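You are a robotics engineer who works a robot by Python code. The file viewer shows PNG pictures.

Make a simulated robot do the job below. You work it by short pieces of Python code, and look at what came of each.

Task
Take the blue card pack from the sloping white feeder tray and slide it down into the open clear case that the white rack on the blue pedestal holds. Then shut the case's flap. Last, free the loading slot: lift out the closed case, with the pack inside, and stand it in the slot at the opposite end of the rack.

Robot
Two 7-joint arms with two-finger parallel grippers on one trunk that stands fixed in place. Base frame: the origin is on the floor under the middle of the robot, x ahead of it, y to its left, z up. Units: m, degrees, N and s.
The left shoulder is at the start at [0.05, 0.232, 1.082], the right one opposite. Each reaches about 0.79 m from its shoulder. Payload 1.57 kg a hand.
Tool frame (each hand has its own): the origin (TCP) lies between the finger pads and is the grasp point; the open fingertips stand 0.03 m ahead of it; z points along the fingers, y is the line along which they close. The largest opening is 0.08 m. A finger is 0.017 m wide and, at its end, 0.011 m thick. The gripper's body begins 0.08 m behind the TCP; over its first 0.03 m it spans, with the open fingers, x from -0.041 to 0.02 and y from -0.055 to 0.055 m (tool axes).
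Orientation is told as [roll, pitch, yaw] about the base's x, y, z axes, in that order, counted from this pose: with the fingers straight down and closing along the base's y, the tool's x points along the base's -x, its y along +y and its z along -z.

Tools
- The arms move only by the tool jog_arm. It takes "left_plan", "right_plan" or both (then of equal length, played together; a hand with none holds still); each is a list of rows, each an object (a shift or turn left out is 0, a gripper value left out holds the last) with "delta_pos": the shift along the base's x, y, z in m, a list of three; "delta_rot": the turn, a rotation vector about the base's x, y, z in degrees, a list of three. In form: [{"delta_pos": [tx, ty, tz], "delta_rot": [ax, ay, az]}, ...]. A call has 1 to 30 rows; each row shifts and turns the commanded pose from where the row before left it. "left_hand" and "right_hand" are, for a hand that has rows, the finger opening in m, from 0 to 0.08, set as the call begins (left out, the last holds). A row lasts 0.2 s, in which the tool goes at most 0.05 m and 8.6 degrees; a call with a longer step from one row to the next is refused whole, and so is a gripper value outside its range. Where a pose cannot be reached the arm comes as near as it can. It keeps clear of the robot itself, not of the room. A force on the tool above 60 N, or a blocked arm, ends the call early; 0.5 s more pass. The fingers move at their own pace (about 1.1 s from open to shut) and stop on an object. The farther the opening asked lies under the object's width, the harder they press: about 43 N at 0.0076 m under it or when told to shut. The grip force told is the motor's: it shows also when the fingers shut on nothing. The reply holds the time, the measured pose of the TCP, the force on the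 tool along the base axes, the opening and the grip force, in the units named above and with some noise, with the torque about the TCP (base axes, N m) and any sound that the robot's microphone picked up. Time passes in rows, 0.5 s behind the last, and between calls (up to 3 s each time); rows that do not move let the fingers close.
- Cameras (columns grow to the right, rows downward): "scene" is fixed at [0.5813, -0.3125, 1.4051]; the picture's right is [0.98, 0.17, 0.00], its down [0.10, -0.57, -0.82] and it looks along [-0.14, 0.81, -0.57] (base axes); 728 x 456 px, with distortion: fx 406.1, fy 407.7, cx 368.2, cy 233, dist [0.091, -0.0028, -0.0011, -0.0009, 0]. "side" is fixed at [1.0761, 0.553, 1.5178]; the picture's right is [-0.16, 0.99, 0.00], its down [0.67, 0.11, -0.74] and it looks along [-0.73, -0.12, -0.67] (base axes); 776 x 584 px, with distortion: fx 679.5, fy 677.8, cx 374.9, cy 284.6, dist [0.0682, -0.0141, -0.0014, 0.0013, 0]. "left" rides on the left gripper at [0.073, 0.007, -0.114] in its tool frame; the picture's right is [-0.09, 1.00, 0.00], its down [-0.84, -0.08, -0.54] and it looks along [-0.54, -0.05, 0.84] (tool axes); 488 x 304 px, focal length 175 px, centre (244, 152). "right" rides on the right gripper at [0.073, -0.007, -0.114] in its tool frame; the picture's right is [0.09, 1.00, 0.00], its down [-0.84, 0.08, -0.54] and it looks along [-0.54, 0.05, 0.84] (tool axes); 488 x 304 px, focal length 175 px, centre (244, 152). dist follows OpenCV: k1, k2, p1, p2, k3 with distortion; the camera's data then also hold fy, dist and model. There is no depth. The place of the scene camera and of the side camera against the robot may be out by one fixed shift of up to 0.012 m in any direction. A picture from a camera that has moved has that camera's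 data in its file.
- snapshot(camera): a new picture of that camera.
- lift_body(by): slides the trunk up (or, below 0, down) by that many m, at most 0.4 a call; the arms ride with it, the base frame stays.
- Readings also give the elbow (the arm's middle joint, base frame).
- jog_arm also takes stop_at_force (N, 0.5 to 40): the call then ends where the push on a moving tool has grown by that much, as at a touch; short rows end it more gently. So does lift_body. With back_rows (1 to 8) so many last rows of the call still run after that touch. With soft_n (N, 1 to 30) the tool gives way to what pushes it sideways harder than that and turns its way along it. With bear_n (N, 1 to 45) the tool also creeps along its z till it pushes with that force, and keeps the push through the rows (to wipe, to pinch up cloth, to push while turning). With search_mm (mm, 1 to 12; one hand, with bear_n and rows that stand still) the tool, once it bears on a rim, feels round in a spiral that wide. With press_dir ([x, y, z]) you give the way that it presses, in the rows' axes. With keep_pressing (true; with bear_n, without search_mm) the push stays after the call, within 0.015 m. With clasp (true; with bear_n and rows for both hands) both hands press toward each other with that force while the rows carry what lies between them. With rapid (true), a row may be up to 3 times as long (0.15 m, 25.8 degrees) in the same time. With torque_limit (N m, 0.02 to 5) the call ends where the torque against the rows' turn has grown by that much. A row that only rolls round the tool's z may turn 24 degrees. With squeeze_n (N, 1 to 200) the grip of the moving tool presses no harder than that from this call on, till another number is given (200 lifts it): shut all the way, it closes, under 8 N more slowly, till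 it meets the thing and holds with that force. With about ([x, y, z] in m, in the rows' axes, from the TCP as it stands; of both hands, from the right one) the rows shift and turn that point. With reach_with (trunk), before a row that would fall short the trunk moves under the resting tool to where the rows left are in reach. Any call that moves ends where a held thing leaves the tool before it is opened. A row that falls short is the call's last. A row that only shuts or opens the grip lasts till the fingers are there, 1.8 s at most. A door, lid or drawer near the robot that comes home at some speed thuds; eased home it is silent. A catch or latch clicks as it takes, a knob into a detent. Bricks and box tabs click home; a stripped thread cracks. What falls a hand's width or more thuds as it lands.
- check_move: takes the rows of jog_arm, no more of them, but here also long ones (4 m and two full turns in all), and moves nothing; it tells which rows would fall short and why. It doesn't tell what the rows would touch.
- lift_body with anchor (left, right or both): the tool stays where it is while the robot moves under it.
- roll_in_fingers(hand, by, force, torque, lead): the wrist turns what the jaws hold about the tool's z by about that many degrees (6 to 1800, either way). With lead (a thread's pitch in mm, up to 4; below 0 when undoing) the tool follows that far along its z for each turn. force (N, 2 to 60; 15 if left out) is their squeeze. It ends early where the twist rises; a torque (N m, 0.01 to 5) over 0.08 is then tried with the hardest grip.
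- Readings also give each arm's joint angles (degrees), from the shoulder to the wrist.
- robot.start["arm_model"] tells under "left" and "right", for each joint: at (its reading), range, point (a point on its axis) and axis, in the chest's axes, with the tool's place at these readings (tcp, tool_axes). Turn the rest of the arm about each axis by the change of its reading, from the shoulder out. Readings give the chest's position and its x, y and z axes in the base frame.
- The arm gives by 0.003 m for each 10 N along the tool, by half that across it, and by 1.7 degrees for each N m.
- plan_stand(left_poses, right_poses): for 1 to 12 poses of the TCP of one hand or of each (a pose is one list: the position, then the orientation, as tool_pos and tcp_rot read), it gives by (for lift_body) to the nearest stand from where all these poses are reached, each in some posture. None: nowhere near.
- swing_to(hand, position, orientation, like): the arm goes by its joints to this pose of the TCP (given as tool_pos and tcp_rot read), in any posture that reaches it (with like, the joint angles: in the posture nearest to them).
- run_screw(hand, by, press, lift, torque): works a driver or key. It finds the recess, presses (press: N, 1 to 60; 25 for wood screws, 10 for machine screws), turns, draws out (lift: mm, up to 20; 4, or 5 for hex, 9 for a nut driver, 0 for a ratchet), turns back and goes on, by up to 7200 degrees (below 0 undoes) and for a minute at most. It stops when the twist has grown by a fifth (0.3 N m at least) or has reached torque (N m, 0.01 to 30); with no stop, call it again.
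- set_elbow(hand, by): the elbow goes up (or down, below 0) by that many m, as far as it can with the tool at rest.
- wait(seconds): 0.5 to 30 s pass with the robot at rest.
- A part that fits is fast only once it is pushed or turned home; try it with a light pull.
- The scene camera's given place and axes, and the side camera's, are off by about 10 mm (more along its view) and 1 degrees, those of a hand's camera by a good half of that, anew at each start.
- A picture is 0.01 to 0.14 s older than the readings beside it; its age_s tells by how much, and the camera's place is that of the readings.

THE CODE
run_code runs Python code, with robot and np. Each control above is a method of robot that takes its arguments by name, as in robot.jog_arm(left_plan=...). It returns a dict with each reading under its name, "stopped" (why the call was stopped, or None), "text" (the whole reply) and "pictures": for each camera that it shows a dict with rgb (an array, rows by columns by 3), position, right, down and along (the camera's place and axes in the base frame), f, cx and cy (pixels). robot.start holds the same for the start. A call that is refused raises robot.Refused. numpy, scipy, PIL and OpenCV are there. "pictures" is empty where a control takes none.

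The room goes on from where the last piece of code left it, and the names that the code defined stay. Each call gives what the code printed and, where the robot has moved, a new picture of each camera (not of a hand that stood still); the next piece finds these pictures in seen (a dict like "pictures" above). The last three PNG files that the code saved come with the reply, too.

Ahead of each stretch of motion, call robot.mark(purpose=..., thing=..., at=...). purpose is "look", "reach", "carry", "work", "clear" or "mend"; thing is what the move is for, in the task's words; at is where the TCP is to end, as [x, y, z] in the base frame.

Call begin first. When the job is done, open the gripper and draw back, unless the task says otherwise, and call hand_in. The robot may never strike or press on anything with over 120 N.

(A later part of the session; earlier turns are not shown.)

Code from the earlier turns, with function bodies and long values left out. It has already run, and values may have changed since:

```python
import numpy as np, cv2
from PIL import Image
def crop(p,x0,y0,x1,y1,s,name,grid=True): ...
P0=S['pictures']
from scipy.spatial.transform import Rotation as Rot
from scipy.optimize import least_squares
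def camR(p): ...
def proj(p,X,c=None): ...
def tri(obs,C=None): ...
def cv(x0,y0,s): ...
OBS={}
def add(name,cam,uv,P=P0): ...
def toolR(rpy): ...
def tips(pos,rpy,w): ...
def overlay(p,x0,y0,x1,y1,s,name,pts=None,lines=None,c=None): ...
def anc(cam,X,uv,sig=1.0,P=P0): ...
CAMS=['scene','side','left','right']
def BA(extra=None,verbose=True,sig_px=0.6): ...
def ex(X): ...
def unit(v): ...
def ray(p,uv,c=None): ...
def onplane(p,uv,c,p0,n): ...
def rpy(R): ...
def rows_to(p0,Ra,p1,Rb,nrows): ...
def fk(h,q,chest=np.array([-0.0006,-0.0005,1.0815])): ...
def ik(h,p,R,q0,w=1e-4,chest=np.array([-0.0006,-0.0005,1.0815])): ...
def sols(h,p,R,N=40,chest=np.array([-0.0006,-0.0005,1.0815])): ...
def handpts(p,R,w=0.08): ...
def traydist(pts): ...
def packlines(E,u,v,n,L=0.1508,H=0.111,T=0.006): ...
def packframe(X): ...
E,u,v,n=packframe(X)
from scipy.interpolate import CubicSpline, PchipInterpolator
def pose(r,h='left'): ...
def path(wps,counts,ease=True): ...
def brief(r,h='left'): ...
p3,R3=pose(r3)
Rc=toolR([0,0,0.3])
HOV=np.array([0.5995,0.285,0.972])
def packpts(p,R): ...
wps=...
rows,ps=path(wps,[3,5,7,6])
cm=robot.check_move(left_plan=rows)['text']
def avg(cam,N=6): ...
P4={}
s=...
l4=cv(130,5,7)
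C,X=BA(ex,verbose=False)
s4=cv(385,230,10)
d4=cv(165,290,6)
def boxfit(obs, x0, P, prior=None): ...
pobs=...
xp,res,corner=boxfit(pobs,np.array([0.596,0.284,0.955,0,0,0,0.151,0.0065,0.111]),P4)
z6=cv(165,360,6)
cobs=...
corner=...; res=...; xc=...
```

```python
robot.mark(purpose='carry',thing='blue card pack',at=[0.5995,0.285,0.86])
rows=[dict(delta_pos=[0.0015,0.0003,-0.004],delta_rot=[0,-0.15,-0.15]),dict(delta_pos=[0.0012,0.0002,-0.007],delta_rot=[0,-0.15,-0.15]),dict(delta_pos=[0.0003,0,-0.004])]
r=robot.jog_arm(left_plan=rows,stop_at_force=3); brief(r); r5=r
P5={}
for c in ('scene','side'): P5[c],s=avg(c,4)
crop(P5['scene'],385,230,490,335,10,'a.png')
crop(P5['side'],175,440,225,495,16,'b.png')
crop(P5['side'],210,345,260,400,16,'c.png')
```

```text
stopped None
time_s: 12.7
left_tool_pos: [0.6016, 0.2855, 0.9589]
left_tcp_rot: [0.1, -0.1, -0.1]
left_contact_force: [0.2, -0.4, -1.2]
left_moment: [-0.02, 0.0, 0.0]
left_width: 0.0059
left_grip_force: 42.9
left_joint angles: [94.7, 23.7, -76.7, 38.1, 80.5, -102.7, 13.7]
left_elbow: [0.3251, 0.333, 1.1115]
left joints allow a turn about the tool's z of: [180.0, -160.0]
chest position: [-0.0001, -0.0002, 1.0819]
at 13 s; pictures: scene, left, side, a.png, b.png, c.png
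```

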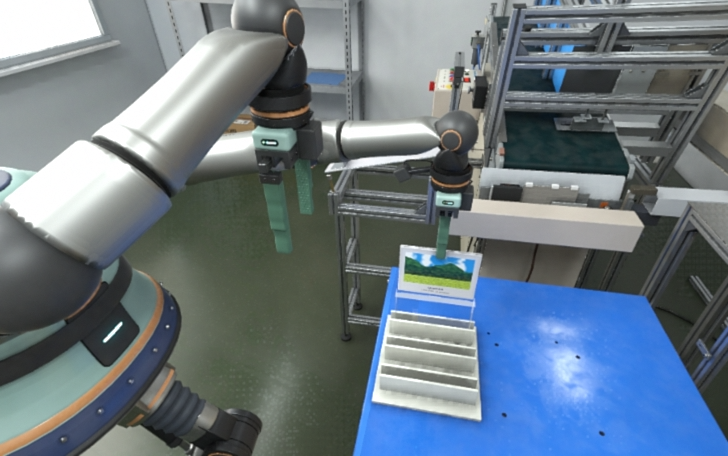

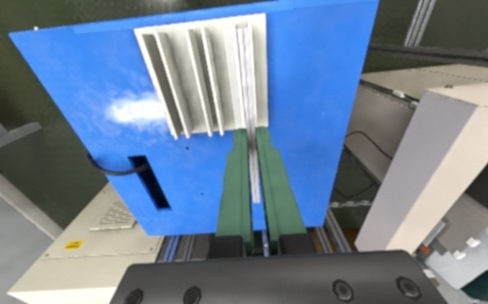

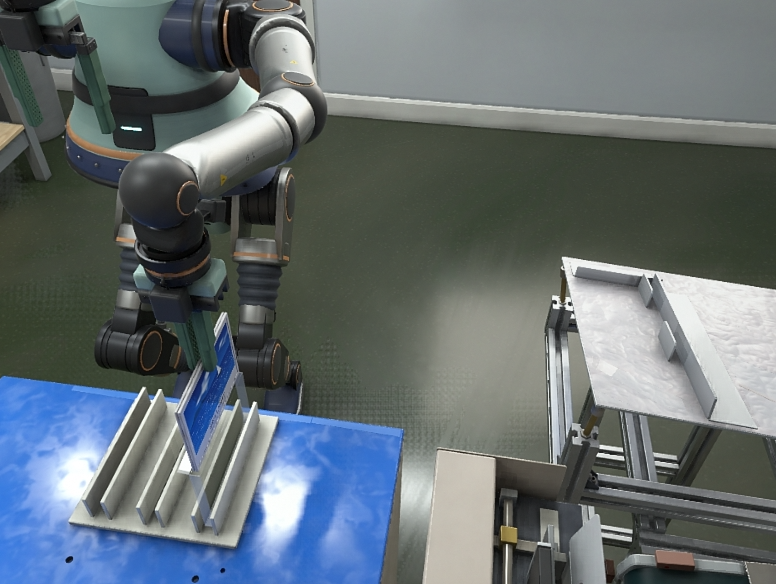

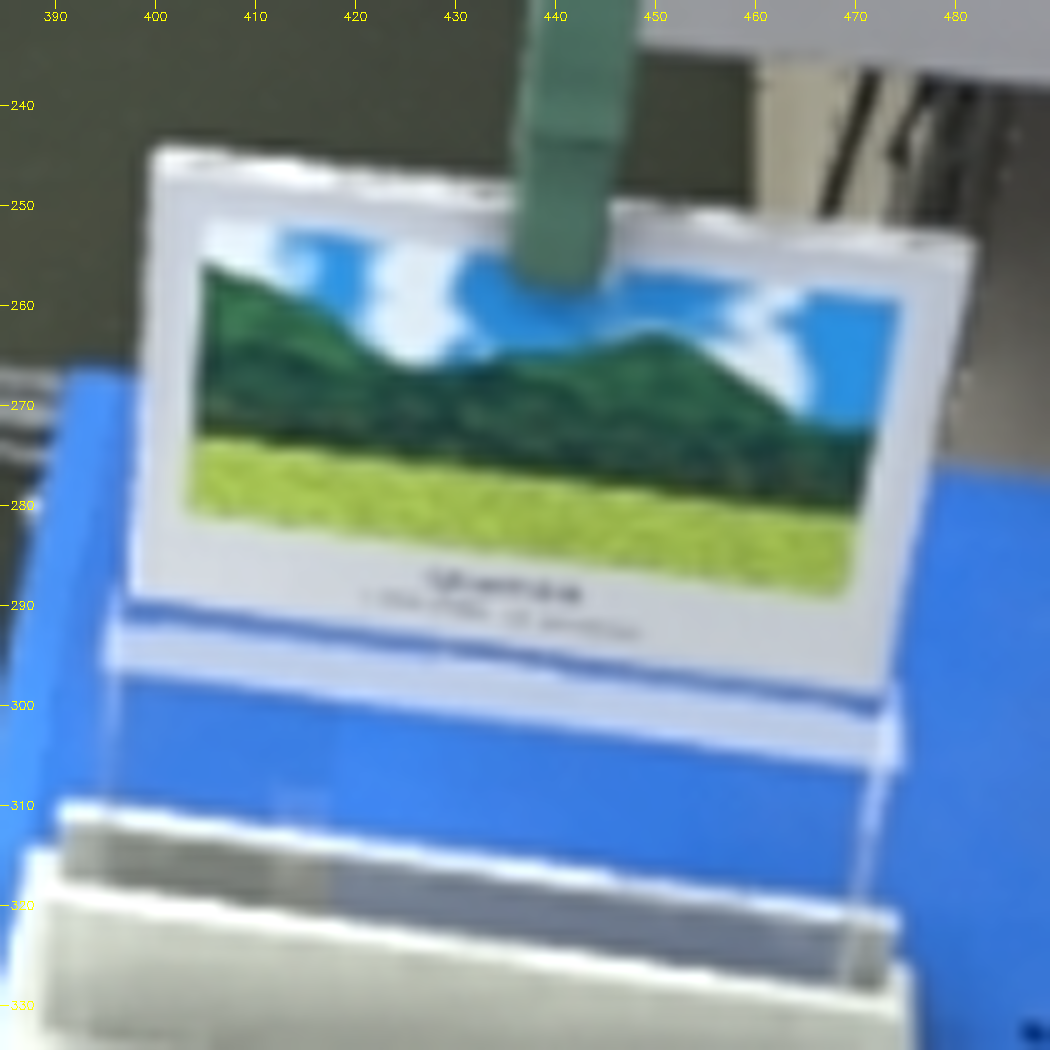

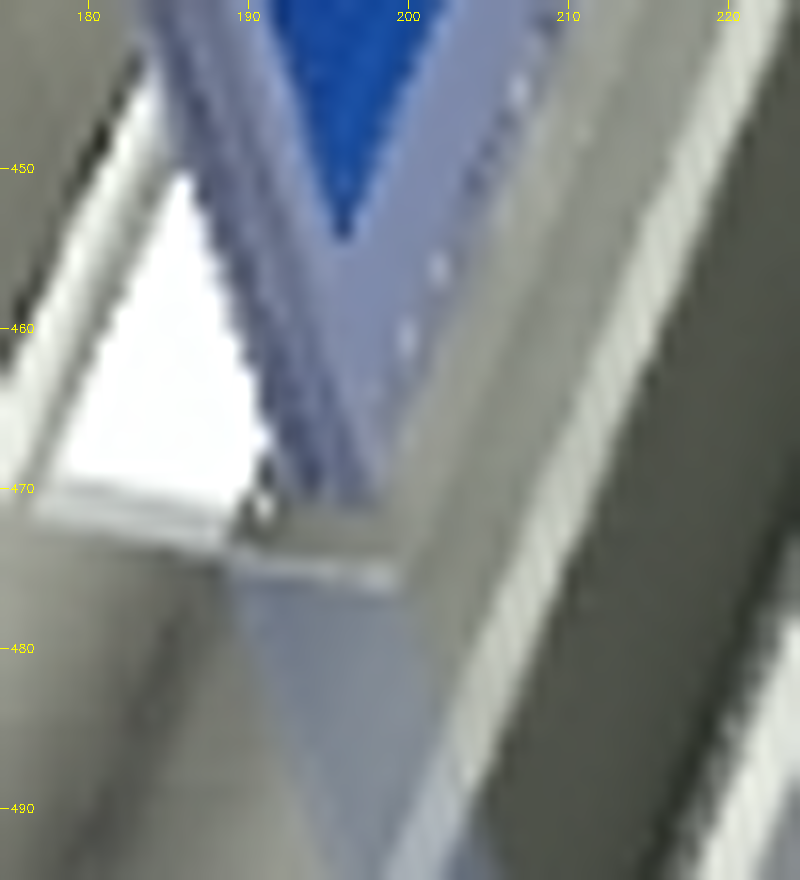

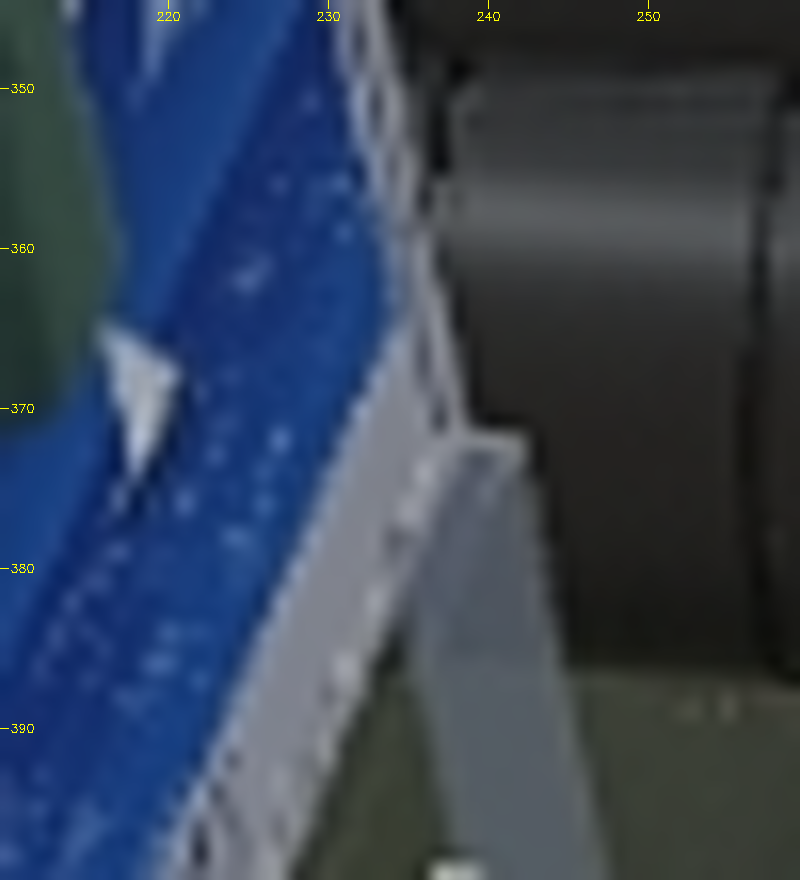

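```python
b5=cv(175,440,16); c5=cv(210,345,16)
pobs=[('scene',(-1,-1,1),s4(127,596)),('scene',(1,-1,1),s4(886,693)),('scene',(-1,-1,0),s4(150,170)),('scene',(-1,1,0),s4(153,146)),('scene',(1,-1,0),s4(973,263)),('scene',(1,1,0),s4(976,239)),
('side',(-1,1,1),c5(470,432)),('side',(1,1,1),b5(378,510)),('side',(1,-1,1),b5(298,503))]
x0=xp.copy(); x0[:3]+=[0.005,0.001,-0.015]; x0[3:6]+=[0,-0.2,-0.4]
xp5,res,corner=boxfit(pobs,x0,P5,prior=np.array([1,1,1,0.3,0.5,0.5,1e-4,1e-4,1e-4])); print('pack',xp5,np.round(res,1))
print('pack bottom centre',corner(xp5,(0,0,1)),corner(xp5,(-1,0,1)),corner(xp5,(1,0,1)))
cobs=[('scene',(-1,1,0),s4(117,585)),('scene',(1,1,0),s4(895,678)),('side',(1,-1,0),b5(226,562)),('side',(1,1,0),b5(402,580)),('side',(-1,-1,0),d4(414,487)),('side',(-1,1,0),c5(526,440)),('side',(1,-1,1),z6(240,994))]
xc,res,corner=boxfit(cobs,np.array([0.6,0.285,0.825,0,0,0.3,0.158,0.013,0.117]),P4,prior=np.array([1,1,1,5,0.1,5,1,1,1])); print('case',xc,np.round(res,1))
print(corner(xc,(-1,0,0)),corner(xc,(1,0,0)),corner(xc,(0,0,1)))
```

```text
pack [ 0.6005  0.2863  0.9383 -0.1491  0.1536 -0.0635  0.1515  0.0064  0.1102] [ 0.4  0.1 -0.1  0.2  0.6  0.   0.7  0.5 -0.  -0.2 -0.5  0.1  0.1  0.1  0.2 -0.2 -0.1 -0.6 -0.   0.  -0.  -0.   0.   0.1  0.2 -0.   0. ]
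pack bottom centre [0.6002 0.286  0.8281] [0.5245 0.2861 0.8283] [0.6759 0.2859 0.8279]
case [ 0.5998  0.2852  0.8236 -0.0458 -0.0284 -0.3852  0.1588  0.0128  0.1154] [-0.  -0.4  0.2  0.5  0.3 -0.3 -0.1  0.2 -0.3  0.   0.1 -0.1  0.  -0.  -0.   0.  -0.  -0.  -0.1 -0.1  0.  -0.  -0. ]
[0.5204 0.2857 0.8236] [0.6792 0.2847 0.8237] [0.5999 0.2851 0.7082]
at 13 s; pictures: none, as the robot has not moved
```

```python
robot.mark(purpose='carry',thing='blue card pack',at=[0.601,0.285,0.862])
rows=[dict(delta_pos=[-0.0003,-0.0005,-0.002]),dict(delta_pos=[0,0,-0.003]),dict(delta_pos=[0,0,-0.004])]+[dict(delta_pos=[0,0,-0.005]) for _ in range(17)]+[dict(delta_pos=[0,0,-0.002])]
r=robot.jog_arm(left_plan=rows,stop_at_force=3.5); brief(r); r6=r
P6={}
for c in ('scene','side','left'): P6[c],s=avg(c,4)
crop(P6['scene'],385,250,490,345,10,'a.png')
crop(P6['side'],165,350,265,540,6,'b.png')
crop(P6['left'],170,10,310,230,5,'c.png')
```

```text
stopped None
time_s: 17.4
left_tool_pos: [0.6003, 0.2875, 0.8624]
left_tcp_rot: [0.1, -0.1, -0.1]
left_contact_force: [0.1, 0.3, 0.1]
left_moment: [0.02, 0.01, -0.02]
left_width: 0.0059
left_grip_force: 43.1
left_joint angles: [84.6, 26.7, -78.4, 43.6, 80.0, -92.7, 16.0]
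left_elbow: [0.3188, 0.3453, 1.0632]
left joints allow a turn about the tool's z of: [180.0, -150.0]
chest position: [0.001, 0.0009, 1.0831]
at 17 s; pictures: scene, left, side, a.png, b.png, c.png
```

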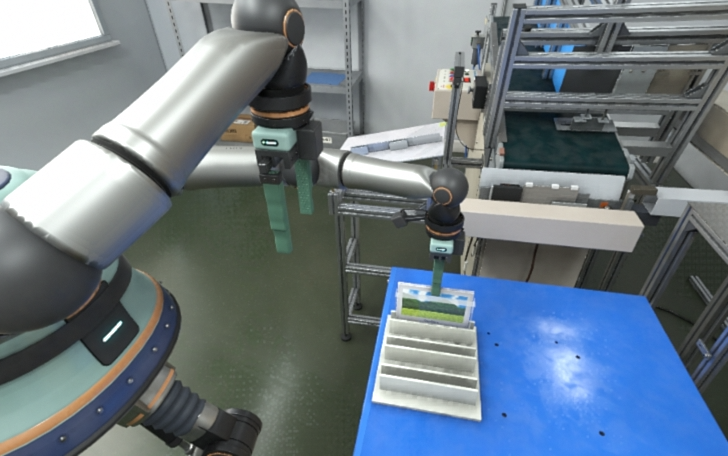

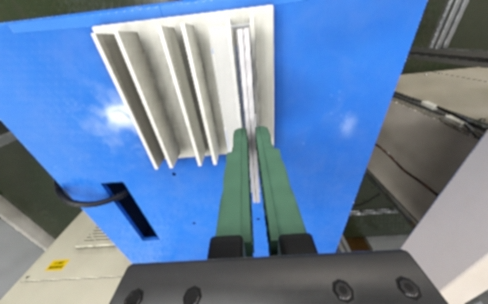

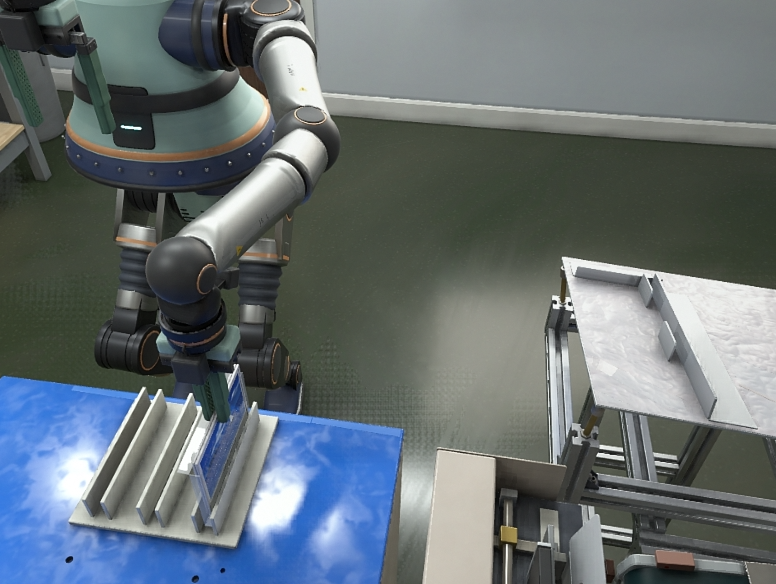

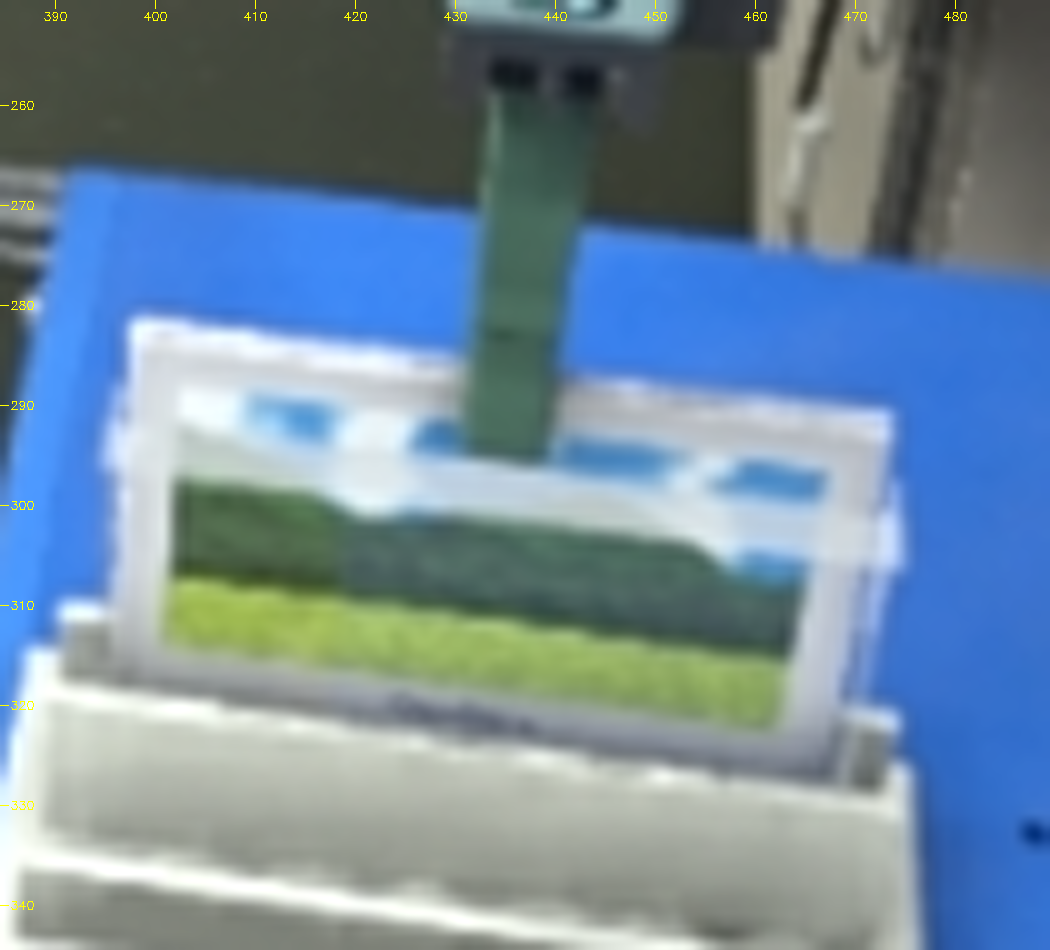

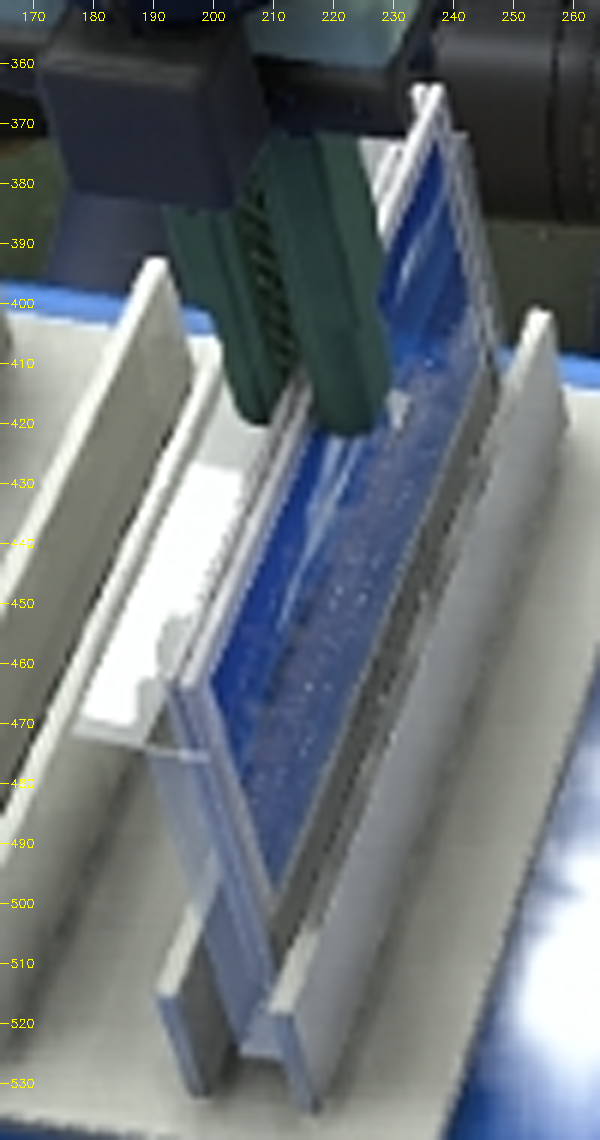

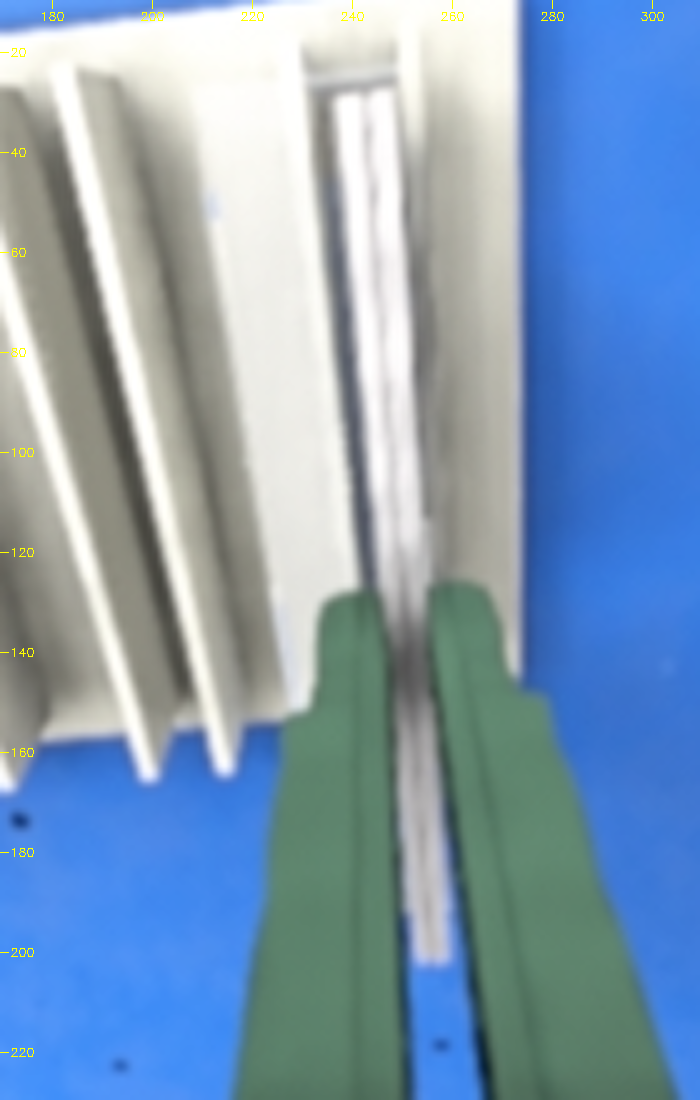

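```python
robot.mark(purpose='clear',thing='blue card pack',at=[0.600,0.286,0.860])
r=robot.jog_arm(left_plan=[dict(delta_pos=[0,-0.0012,-0.002]),{},{}],left_hand=0.013); brief(r); r7=r
P7={}
for c in ('scene','side','left'): P7[c],s=avg(c,8)
crop(P7['side'],205,355,260,410,18,'a.png')
crop(P7['side'],165,440,220,495,18,'b.png')
im=P7['left']['rgb'].astype(float); q=dict(P7['left']); q['rgb']=np.clip((im-150)*2.4,0,255).astype(np.uint8)
crop(q,190,10,290,160,7,'c.png')
```

```text
stopped None
time_s: 18.1
left_tool_pos: [0.6003, 0.284, 0.8595]
left_tcp_rot: [0.1, -0.1, -0.1]
left_contact_force: [0.7, 0.6, 0.3]
left_mean force: [-0.14, 0.07, -0.26]
left_moment: [-0.01, 0.01, 0.0]
left_width: 0.0129
left_grip_force: 0.1
left_joint angles: [84.4, 26.4, -78.4, 43.4, 79.9, -92.4, 16.1]
left_elbow: [0.3232, 0.3456, 1.0612]
left joints allow a turn about the tool's z of: [180.0, -150.0]
chest position: [0.001, 0.0009, 1.0831]
at 18 s; pictures: scene, left, side, a.png, b.png, c.png
```

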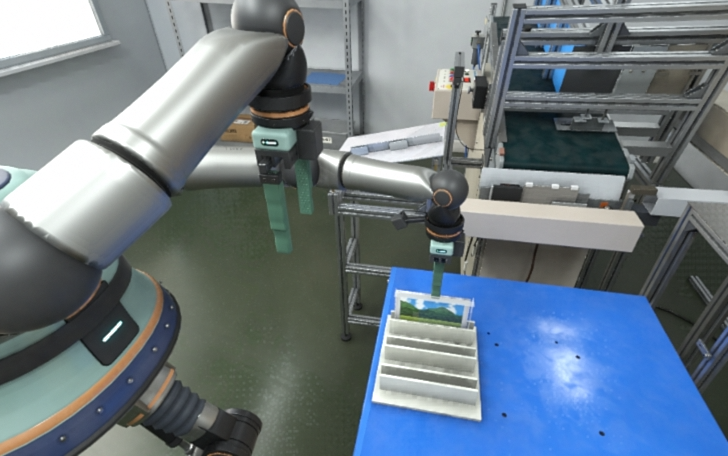

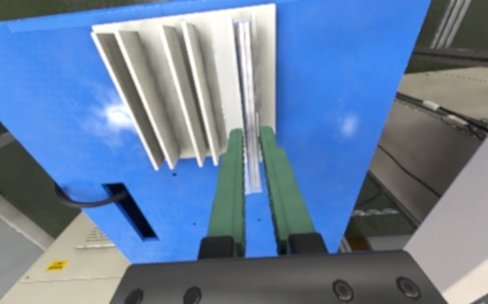

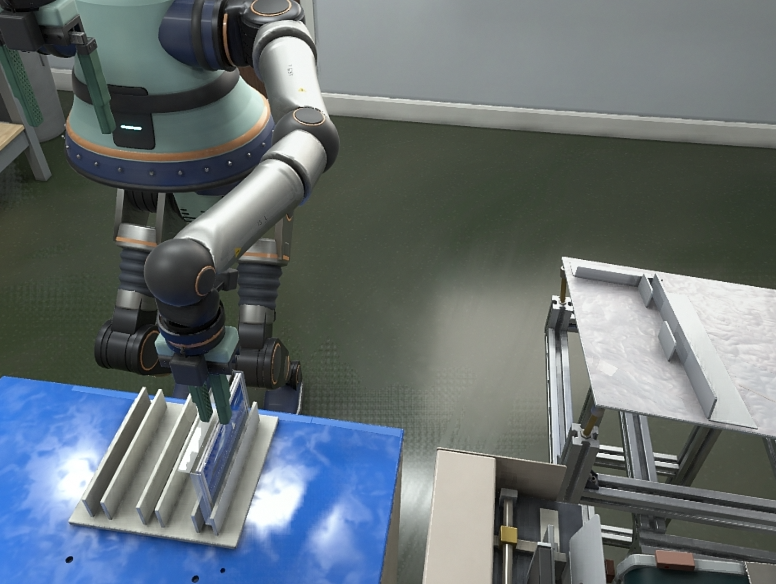

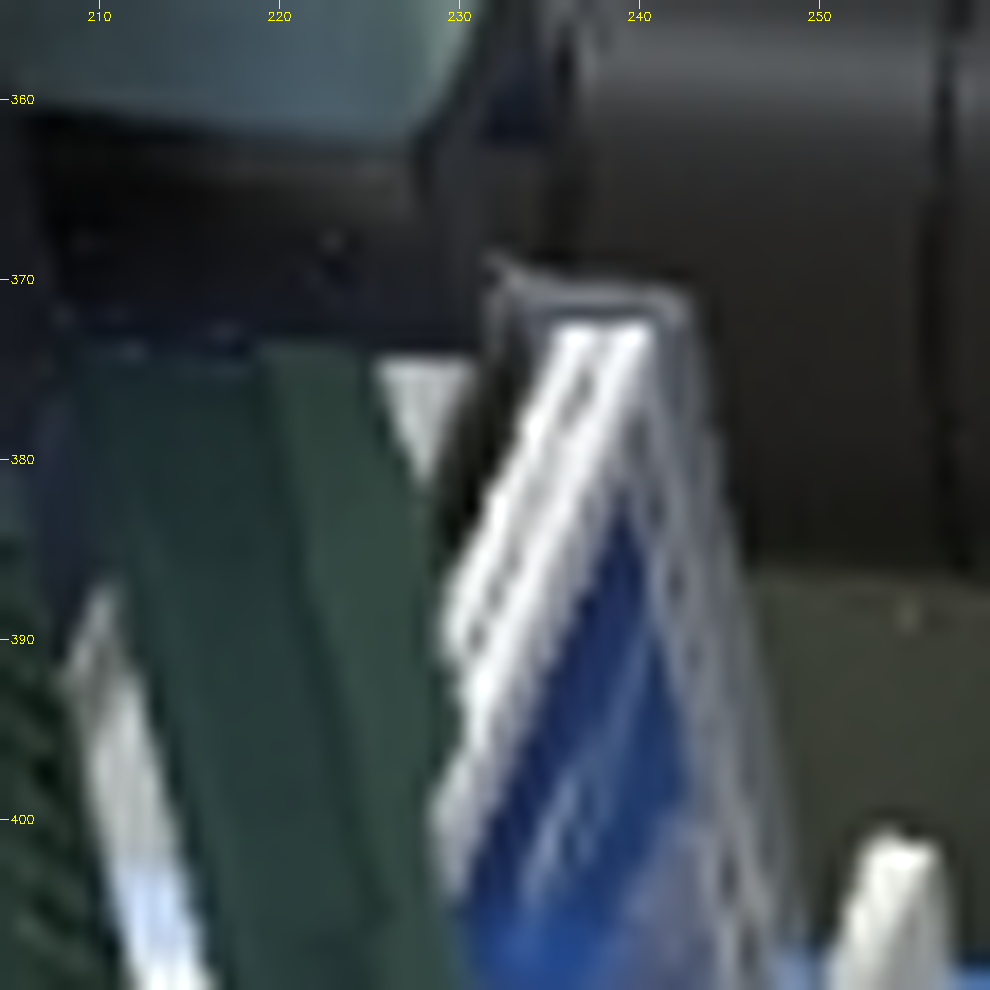

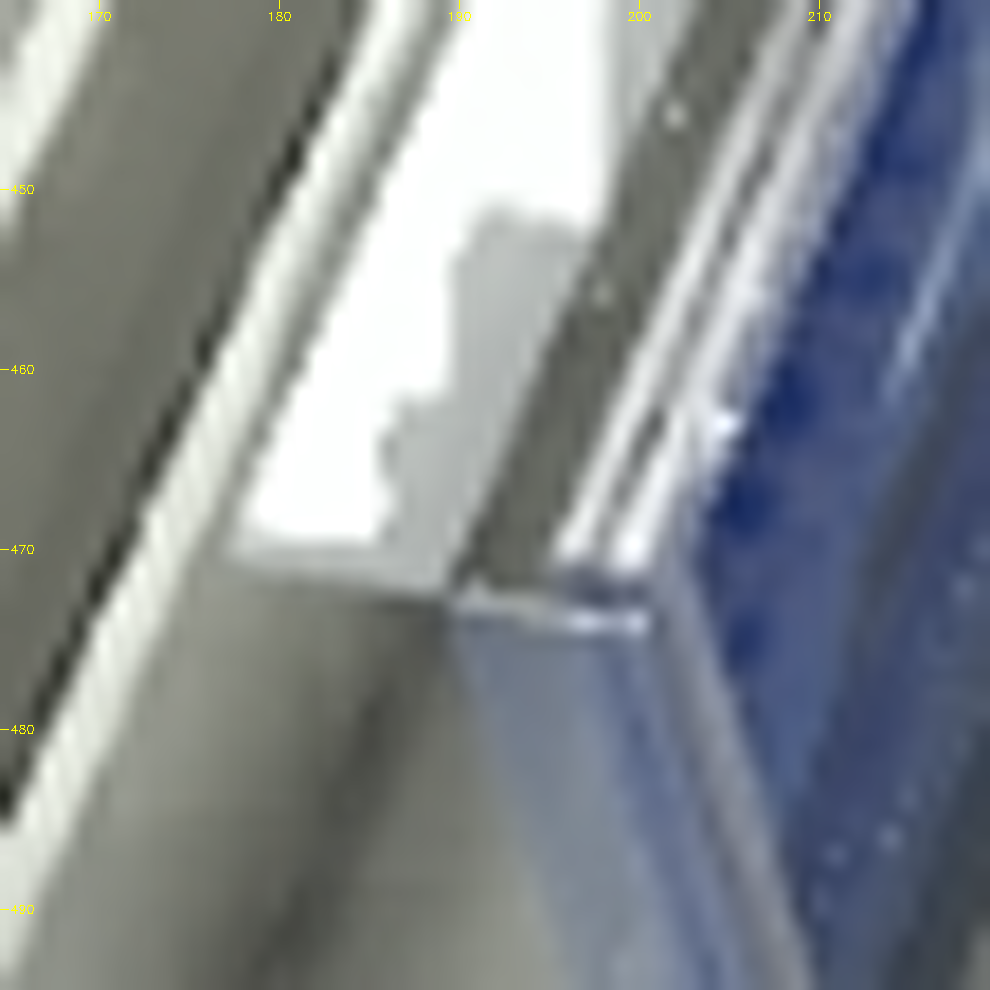

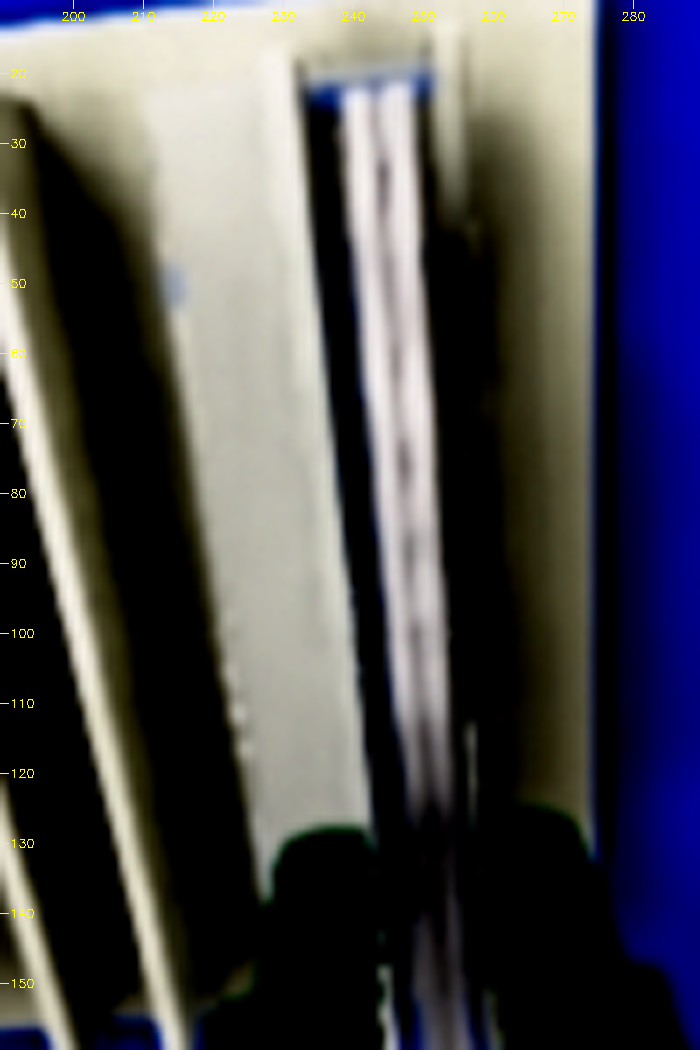

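```python
crop(P0['side'],200,360,255,415,18,'a.png')
crop(P0['side'],165,440,220,495,18,'b.png')
crop(P7['left'],200,140,290,215,12,'c.png')
```

```text
at 18 s; pictures: a.png, b.png, c.png
```

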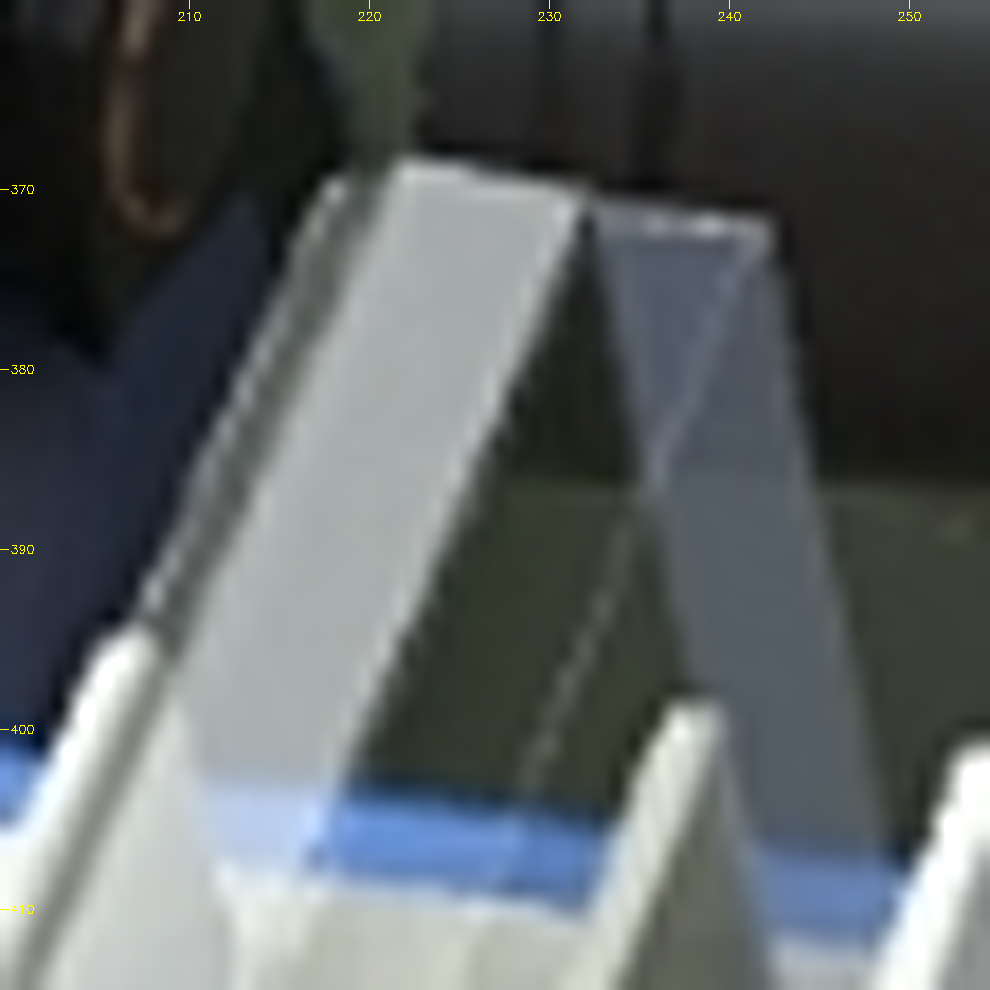

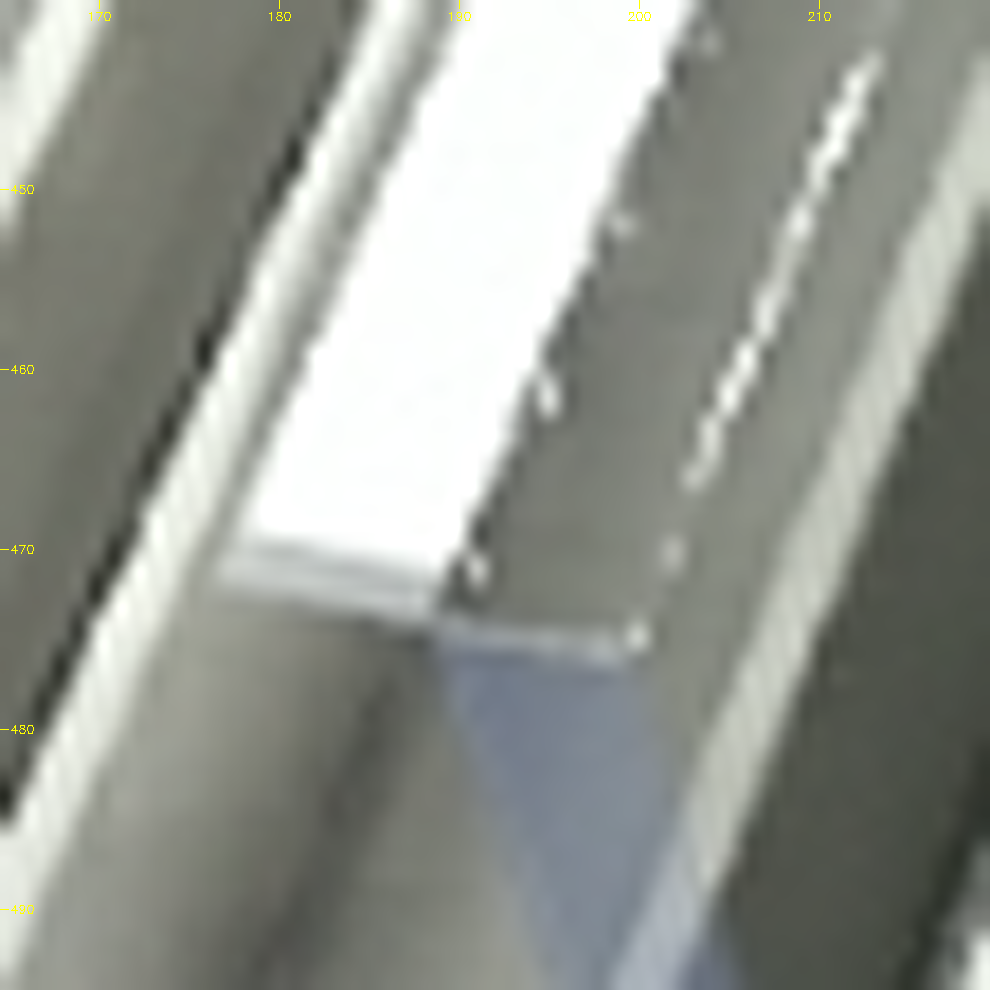

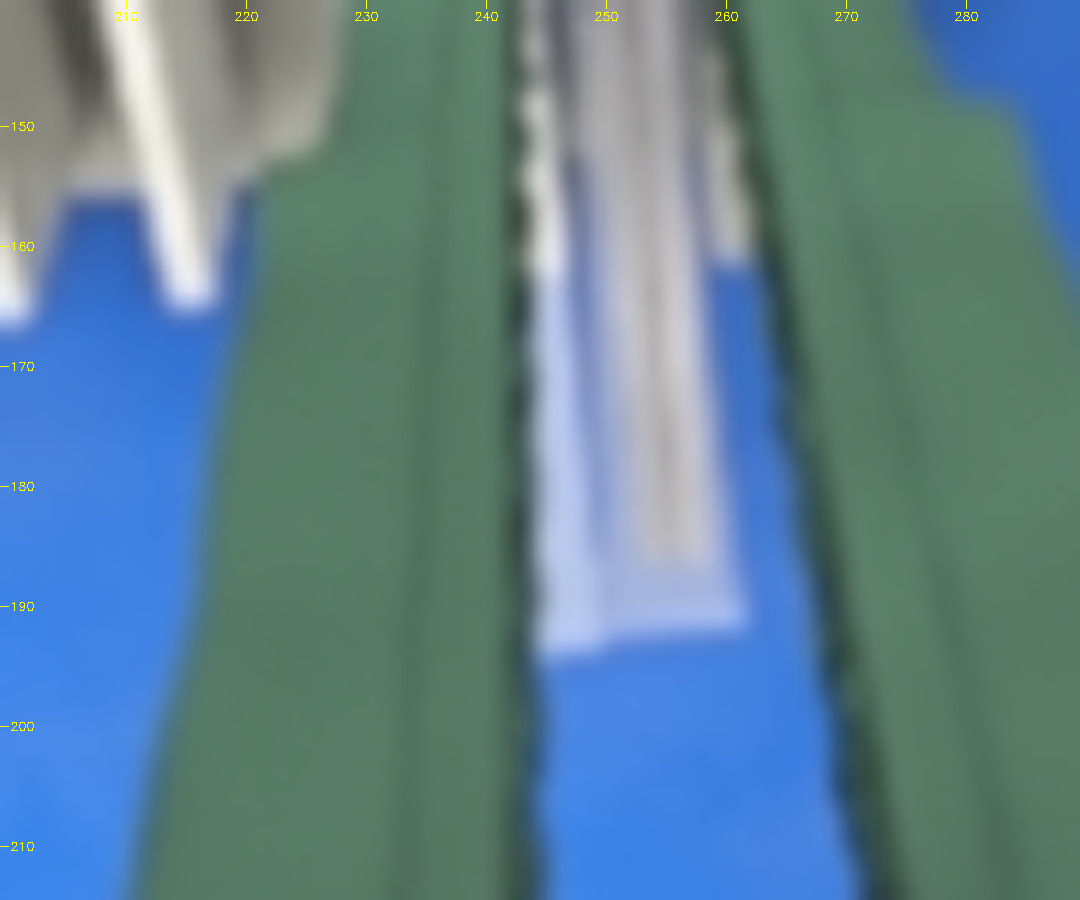

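```python
a7=cv(205,355,18); b7=cv(165,440,18); c7=cv(190,10,7); e7=cv(200,140,12)
def T(*o): 
    Xx,res=tri([(c,P7[c],uv) for c,uv in o],C); return np.round(Xx,4),np.round(res,1)
print('pack near(-x) mid',T(('side',a7(608,324)),('left',c7(375,85))))
print('pack far(+x) mid',T(('side',b7(600,562)),('left',e7(676,567))))
print('rim -x +y',T(('side',a7(692,298)),('left',c7(435,66))))
print('rim -x -y',T(('side',a7(505,280)),('left',c7(300,78))))
print('rim +x +y',T(('side',b7(650,625)),('left',e7(748,628))))
print('rim +x -y',T(('side',b7(450,603)),('left',e7(604,640))))
print('flap -x out', onplane(P7['left'],c7(143,93),C['left'],[0,0,0.826],[0,0,1]), 'flap +x out', onplane(P7['side'],b7(225,553),C['side'],[0.678,0,0],[1,0,0]),'hinge',onplane(P7['side'],b7(445,592),C['side'],[0.678,0,0],[1,0,0]))
a0=cv(200,360,18)
for nm,a in (('flap in',(590,187)),('flap out',(397,160)),('rim-y',(592,208)),('rim+y',(772,226))): print(nm,onplane(P0['side'],a0(*a),C['side'],[0.5205,0,0],[1,0,0]))
print('lip top',onplane(P0['side'],a0(330,180),C['side'],[0,0.2645,0],[0,1,0]))
crop(P7['scene'],385,250,490,345,10,'a.png')
```

```text
pack near(-x) mid (array([0.5213, 0.2853, 0.8217]), array([-0.8,  0.2,  0.3, -0.2]))
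pack far(+x) mid (array([0.6722, 0.2856, 0.8223]), array([-0.5, -0.1,  0.5, -0.2]))
rim -x +y (array([0.5205, 0.2911, 0.8244]), array([-1.3,  0.4,  0.5, -0.3]))
rim -x -y (array([0.5203, 0.2782, 0.8246]), array([-0.2,  0. ,  0.1, -0.1]))
rim +x +y (array([0.6779, 0.2917, 0.8254]), array([-0.4, -0. ,  0.3, -0.1]))
rim +x -y (array([0.6782, 0.2782, 0.8252]), array([-0.5, -0.1,  0.5, -0.2]))
flap -x out [0.5202 0.2636 0.826 ] flap +x out [0.678  0.2641 0.827 ] hinge [0.678  0.2786 0.826 ]
flap in [0.5205 0.2783 0.8252]
flap out [0.5205 0.2636 0.8255]
rim-y [0.5205 0.2782 0.8228]
rim+y [0.5205 0.292  0.8234]
lip top [0.5327 0.2645 0.8375]
at 18 s; pictures: a.png
```

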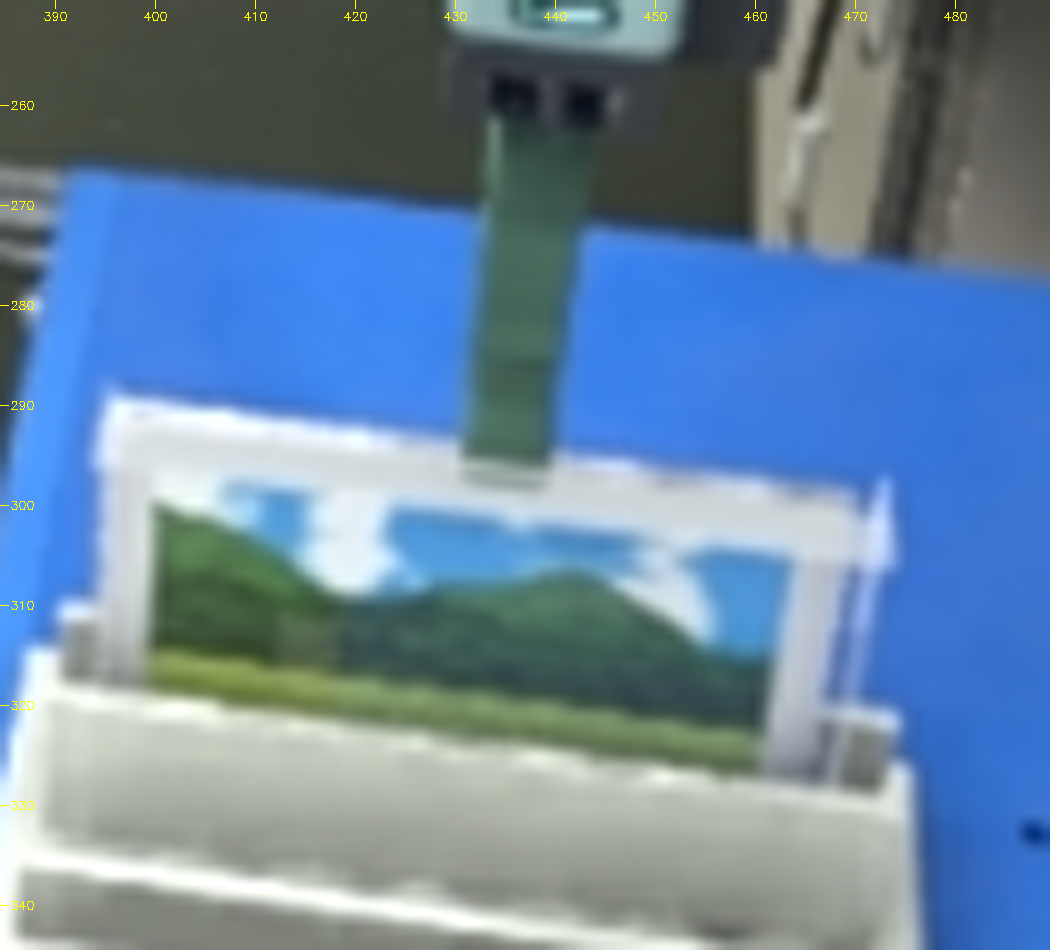

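```python
XK=0.599
def K2T(y,z,th,x=None):
    R=toolR([th,0,0]); return np.array([XK if x is None else x,y,z])-R@np.array([0,0.011,0.03]),R
def kpath(keys,counts,start=None,ease=True):
    t=np.r_[0,np.cumsum(counts)].astype(float); N=int(t[-1]); Y=np.array(keys,float)
    tt=np.r_[-1,t,N+1]; YY=np.r_[Y[:1],Y,Y[-1:]]
    Z=PchipInterpolator(tt,YY)(np.arange(N+1)) if ease else PchipInterpolator(t,Y)(np.arange(N+1))
    ps=[K2T(*z) for z in Z]
    if start is not None: ps[0]=start
    rows=[dict(delta_pos=[float(a) for a in ps[i+1][0]-ps[i][0]],delta_rot=[float(a) for a in Rot.from_matrix(ps[i+1][1]@ps[i][1].T).as_rotvec(degrees=True)]) for i in range(N)]
    print('rows',N,'max',max(np.linalg.norm(x['delta_pos']) for x in rows),max(np.linalg.norm(x['delta_rot']) for x in rows))
    return rows,Z,ps
def Kof(r):
    p,R=pose(r); return p+R@np.array([0,0.011,0.03])
st=pose(r7)
keysA=[(0.295,0.8295,0),(0.295,0.847,0),(0.266,0.851,16),(0.252,0.832,30),(0.260,0.816,36),(0.272,0.812,36)]
rowsA,ZA,psA=kpath(keysA,[2,3,2,2,2],st)
keysB=[(0.272,0.812,36),(0.275,0.826,34),(0.280,0.8325,24),(0.289,0.8335,12),(0.298,0.8315,3),(0.304,0.8295,0)]
rowsB,ZB,psB=kpath(keysB,[4,3,3,3,3])
print(robot.check_move(left_plan=rowsA+rowsB)['text'])
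import matplotlib; matplotlib.use('Agg'); import matplotlib.pyplot as plt
fig,ax=plt.subplots(1,2,figsize=(14,7))
for a,ps in zip(ax,(psA,psB)):
    a.plot([0.2785,0.2785,0.292,0.292],[0.78,0.8245,0.8245,0.78],'b'); a.plot([0.2785,0.2636,0.2636],[0.825,0.826,0.838],'r')
    for p,R in ps:
        o=p+np.array([[0,-.011,0],[0,-.011,.03],[0,.011,.03],[0,.011,0]])@R.T; a.plot(o[:,1],o[:,2],'g',lw=0.6)
    a.set_aspect('equal'); a.grid()
plt.savefig('a.png',dpi=80)
q=np.array(r7['left_joint angles'])
for p,R in psA[::2]+psB[::4]:
    q,e=ik('left',p,R,q); print(np.round(q),round(e,4),fk('left',q)[2][3],fk('left',q)[2][5])
```

```text
rows 11 max 0.016158793389283464 7.477272727272728
rows 16 max 0.005349350193581573 4.207792207792214
every row is in reach
Traceback (most recent call last):
  File "code29", line 22, in <module>
    import matplotlib; matplotlib.use('Agg'); import matplotlib.pyplot as plt
    ^^^^^^^^^^^^^^^^^
ModuleNotFoundError: No module named 'matplotlib'
at 18 s; pictures: scene, side
```

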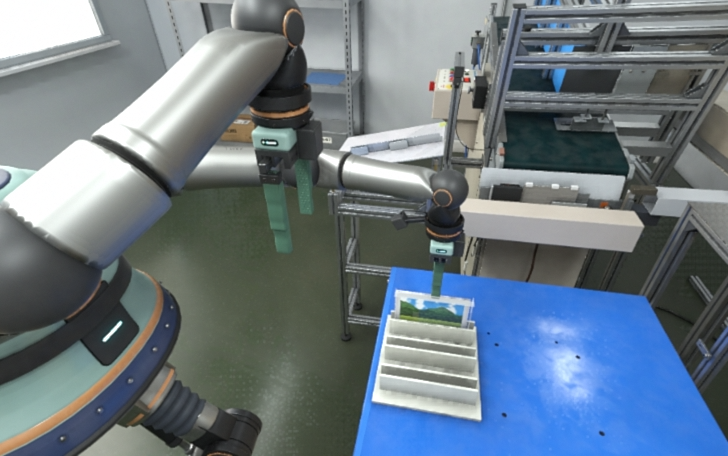

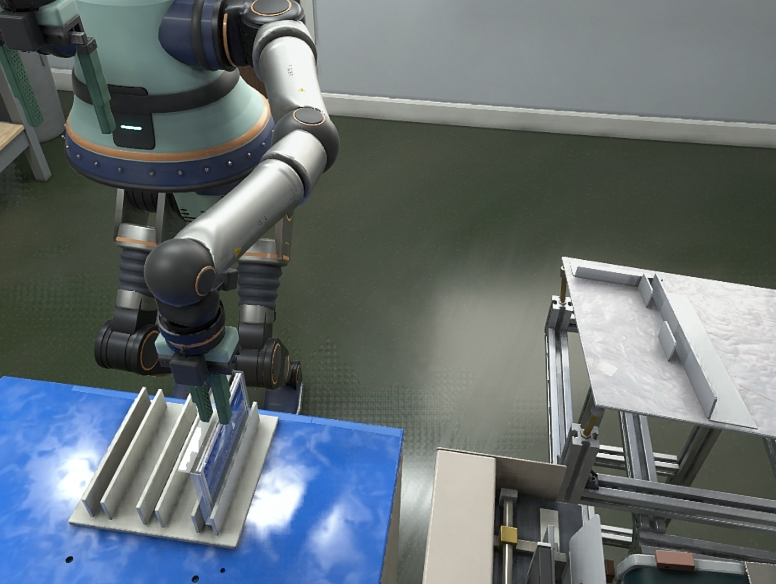

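```python
def draw(pss,name):
    im=np.full((640,640*len(pss),3),255,np.uint8)
    for k,ps in enumerate(pss):
        f=lambda yz:np.round(np.c_[(np.array(yz)[:,0]-0.22)*6400+640*k,(0.885-np.array(yz)[:,1])*6400]).astype(np.int32)
        cv2.polylines(im,[f([[0.2785,.78],[.2785,.8245],[.292,.8245],[.292,.78]])],False,(0,0,255),2)
        cv2.polylines(im,[f([[0.2785,.825],[.2636,.826],[.2636,.838]])],False,(255,0,0),2)
        for p,R in ps:
            o=p+np.array([[0,-.011,0],[0,-.011,.03],[0,.011,.03],[0,.011,0]])@R.T; cv2.polylines(im,[f(o[:,1:])],False,(0,140,0),1,cv2.LINE_AA)
    Image.fromarray(im).save(name)
draw([psA,psB],'a.png')
q=np.array(r7['left_joint angles'])
for p,R in psA[::2]+psB[::4]:
    q,e=ik('left',p,R,q); print(np.round(q),round(e,4),fk('left',q)[2][3],fk('left',q)[2][5])
```

```text
[ 85.  26. -78.  43.  80. -93.  16.] 0.0 [0.321  0.345  1.0596] [0.5999 0.2836 1.0695]
[ 86.  27. -78.  44.  80. -95.  17.] 0.0 [0.3209 0.3466 1.0675] [0.5989 0.284  1.087 ]
[ 88.  22. -82.  46.  75. -97.  23.] 0.0 [0.3298 0.3231 1.0721] [0.5989 0.2281 1.0857]
[  88.   12.  -90.   42.   68. -100.   28.] 0.0 [0.3412 0.2741 1.0691] [0.5989 0.1513 1.0594]
[ 85.   4. -95.  33.  62. -99.  29.] 0.0 [0.3431 0.2329 1.0524] [0.5989 0.1113 1.0153]
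[ 84.   4. -97.  33.  61. -98.  29.] 0.0 [0.3424 0.2345 1.0461] [0.5989 0.1173 1.0009]
[ 83.   5. -97.  34.  61. -98.  29.] 0.0 [0.3423 0.2388 1.0457] [0.5989 0.1221 0.9997]
[ 85.   8. -95.  37.  62. -99.  29.] 0.0 [0.3426 0.2525 1.0551] [0.5989 0.1317 1.0188]
[ 87.  17. -88.  44.  69. -97.  26.] 0.0 [0.3358 0.3009 1.0648] [0.5989 0.1901 1.0547]
[ 85.  25. -81.  45.  77. -94.  19.] 0.0 [0.3238 0.3388 1.0627] [0.5989 0.2624 1.0703]
[ 85.  27. -78.  43.  80. -93.  15.] 0.0 [0.3191 0.3495 1.0597] [0.5989 0.293  1.0695]
at 18 s; pictures: a.png
```

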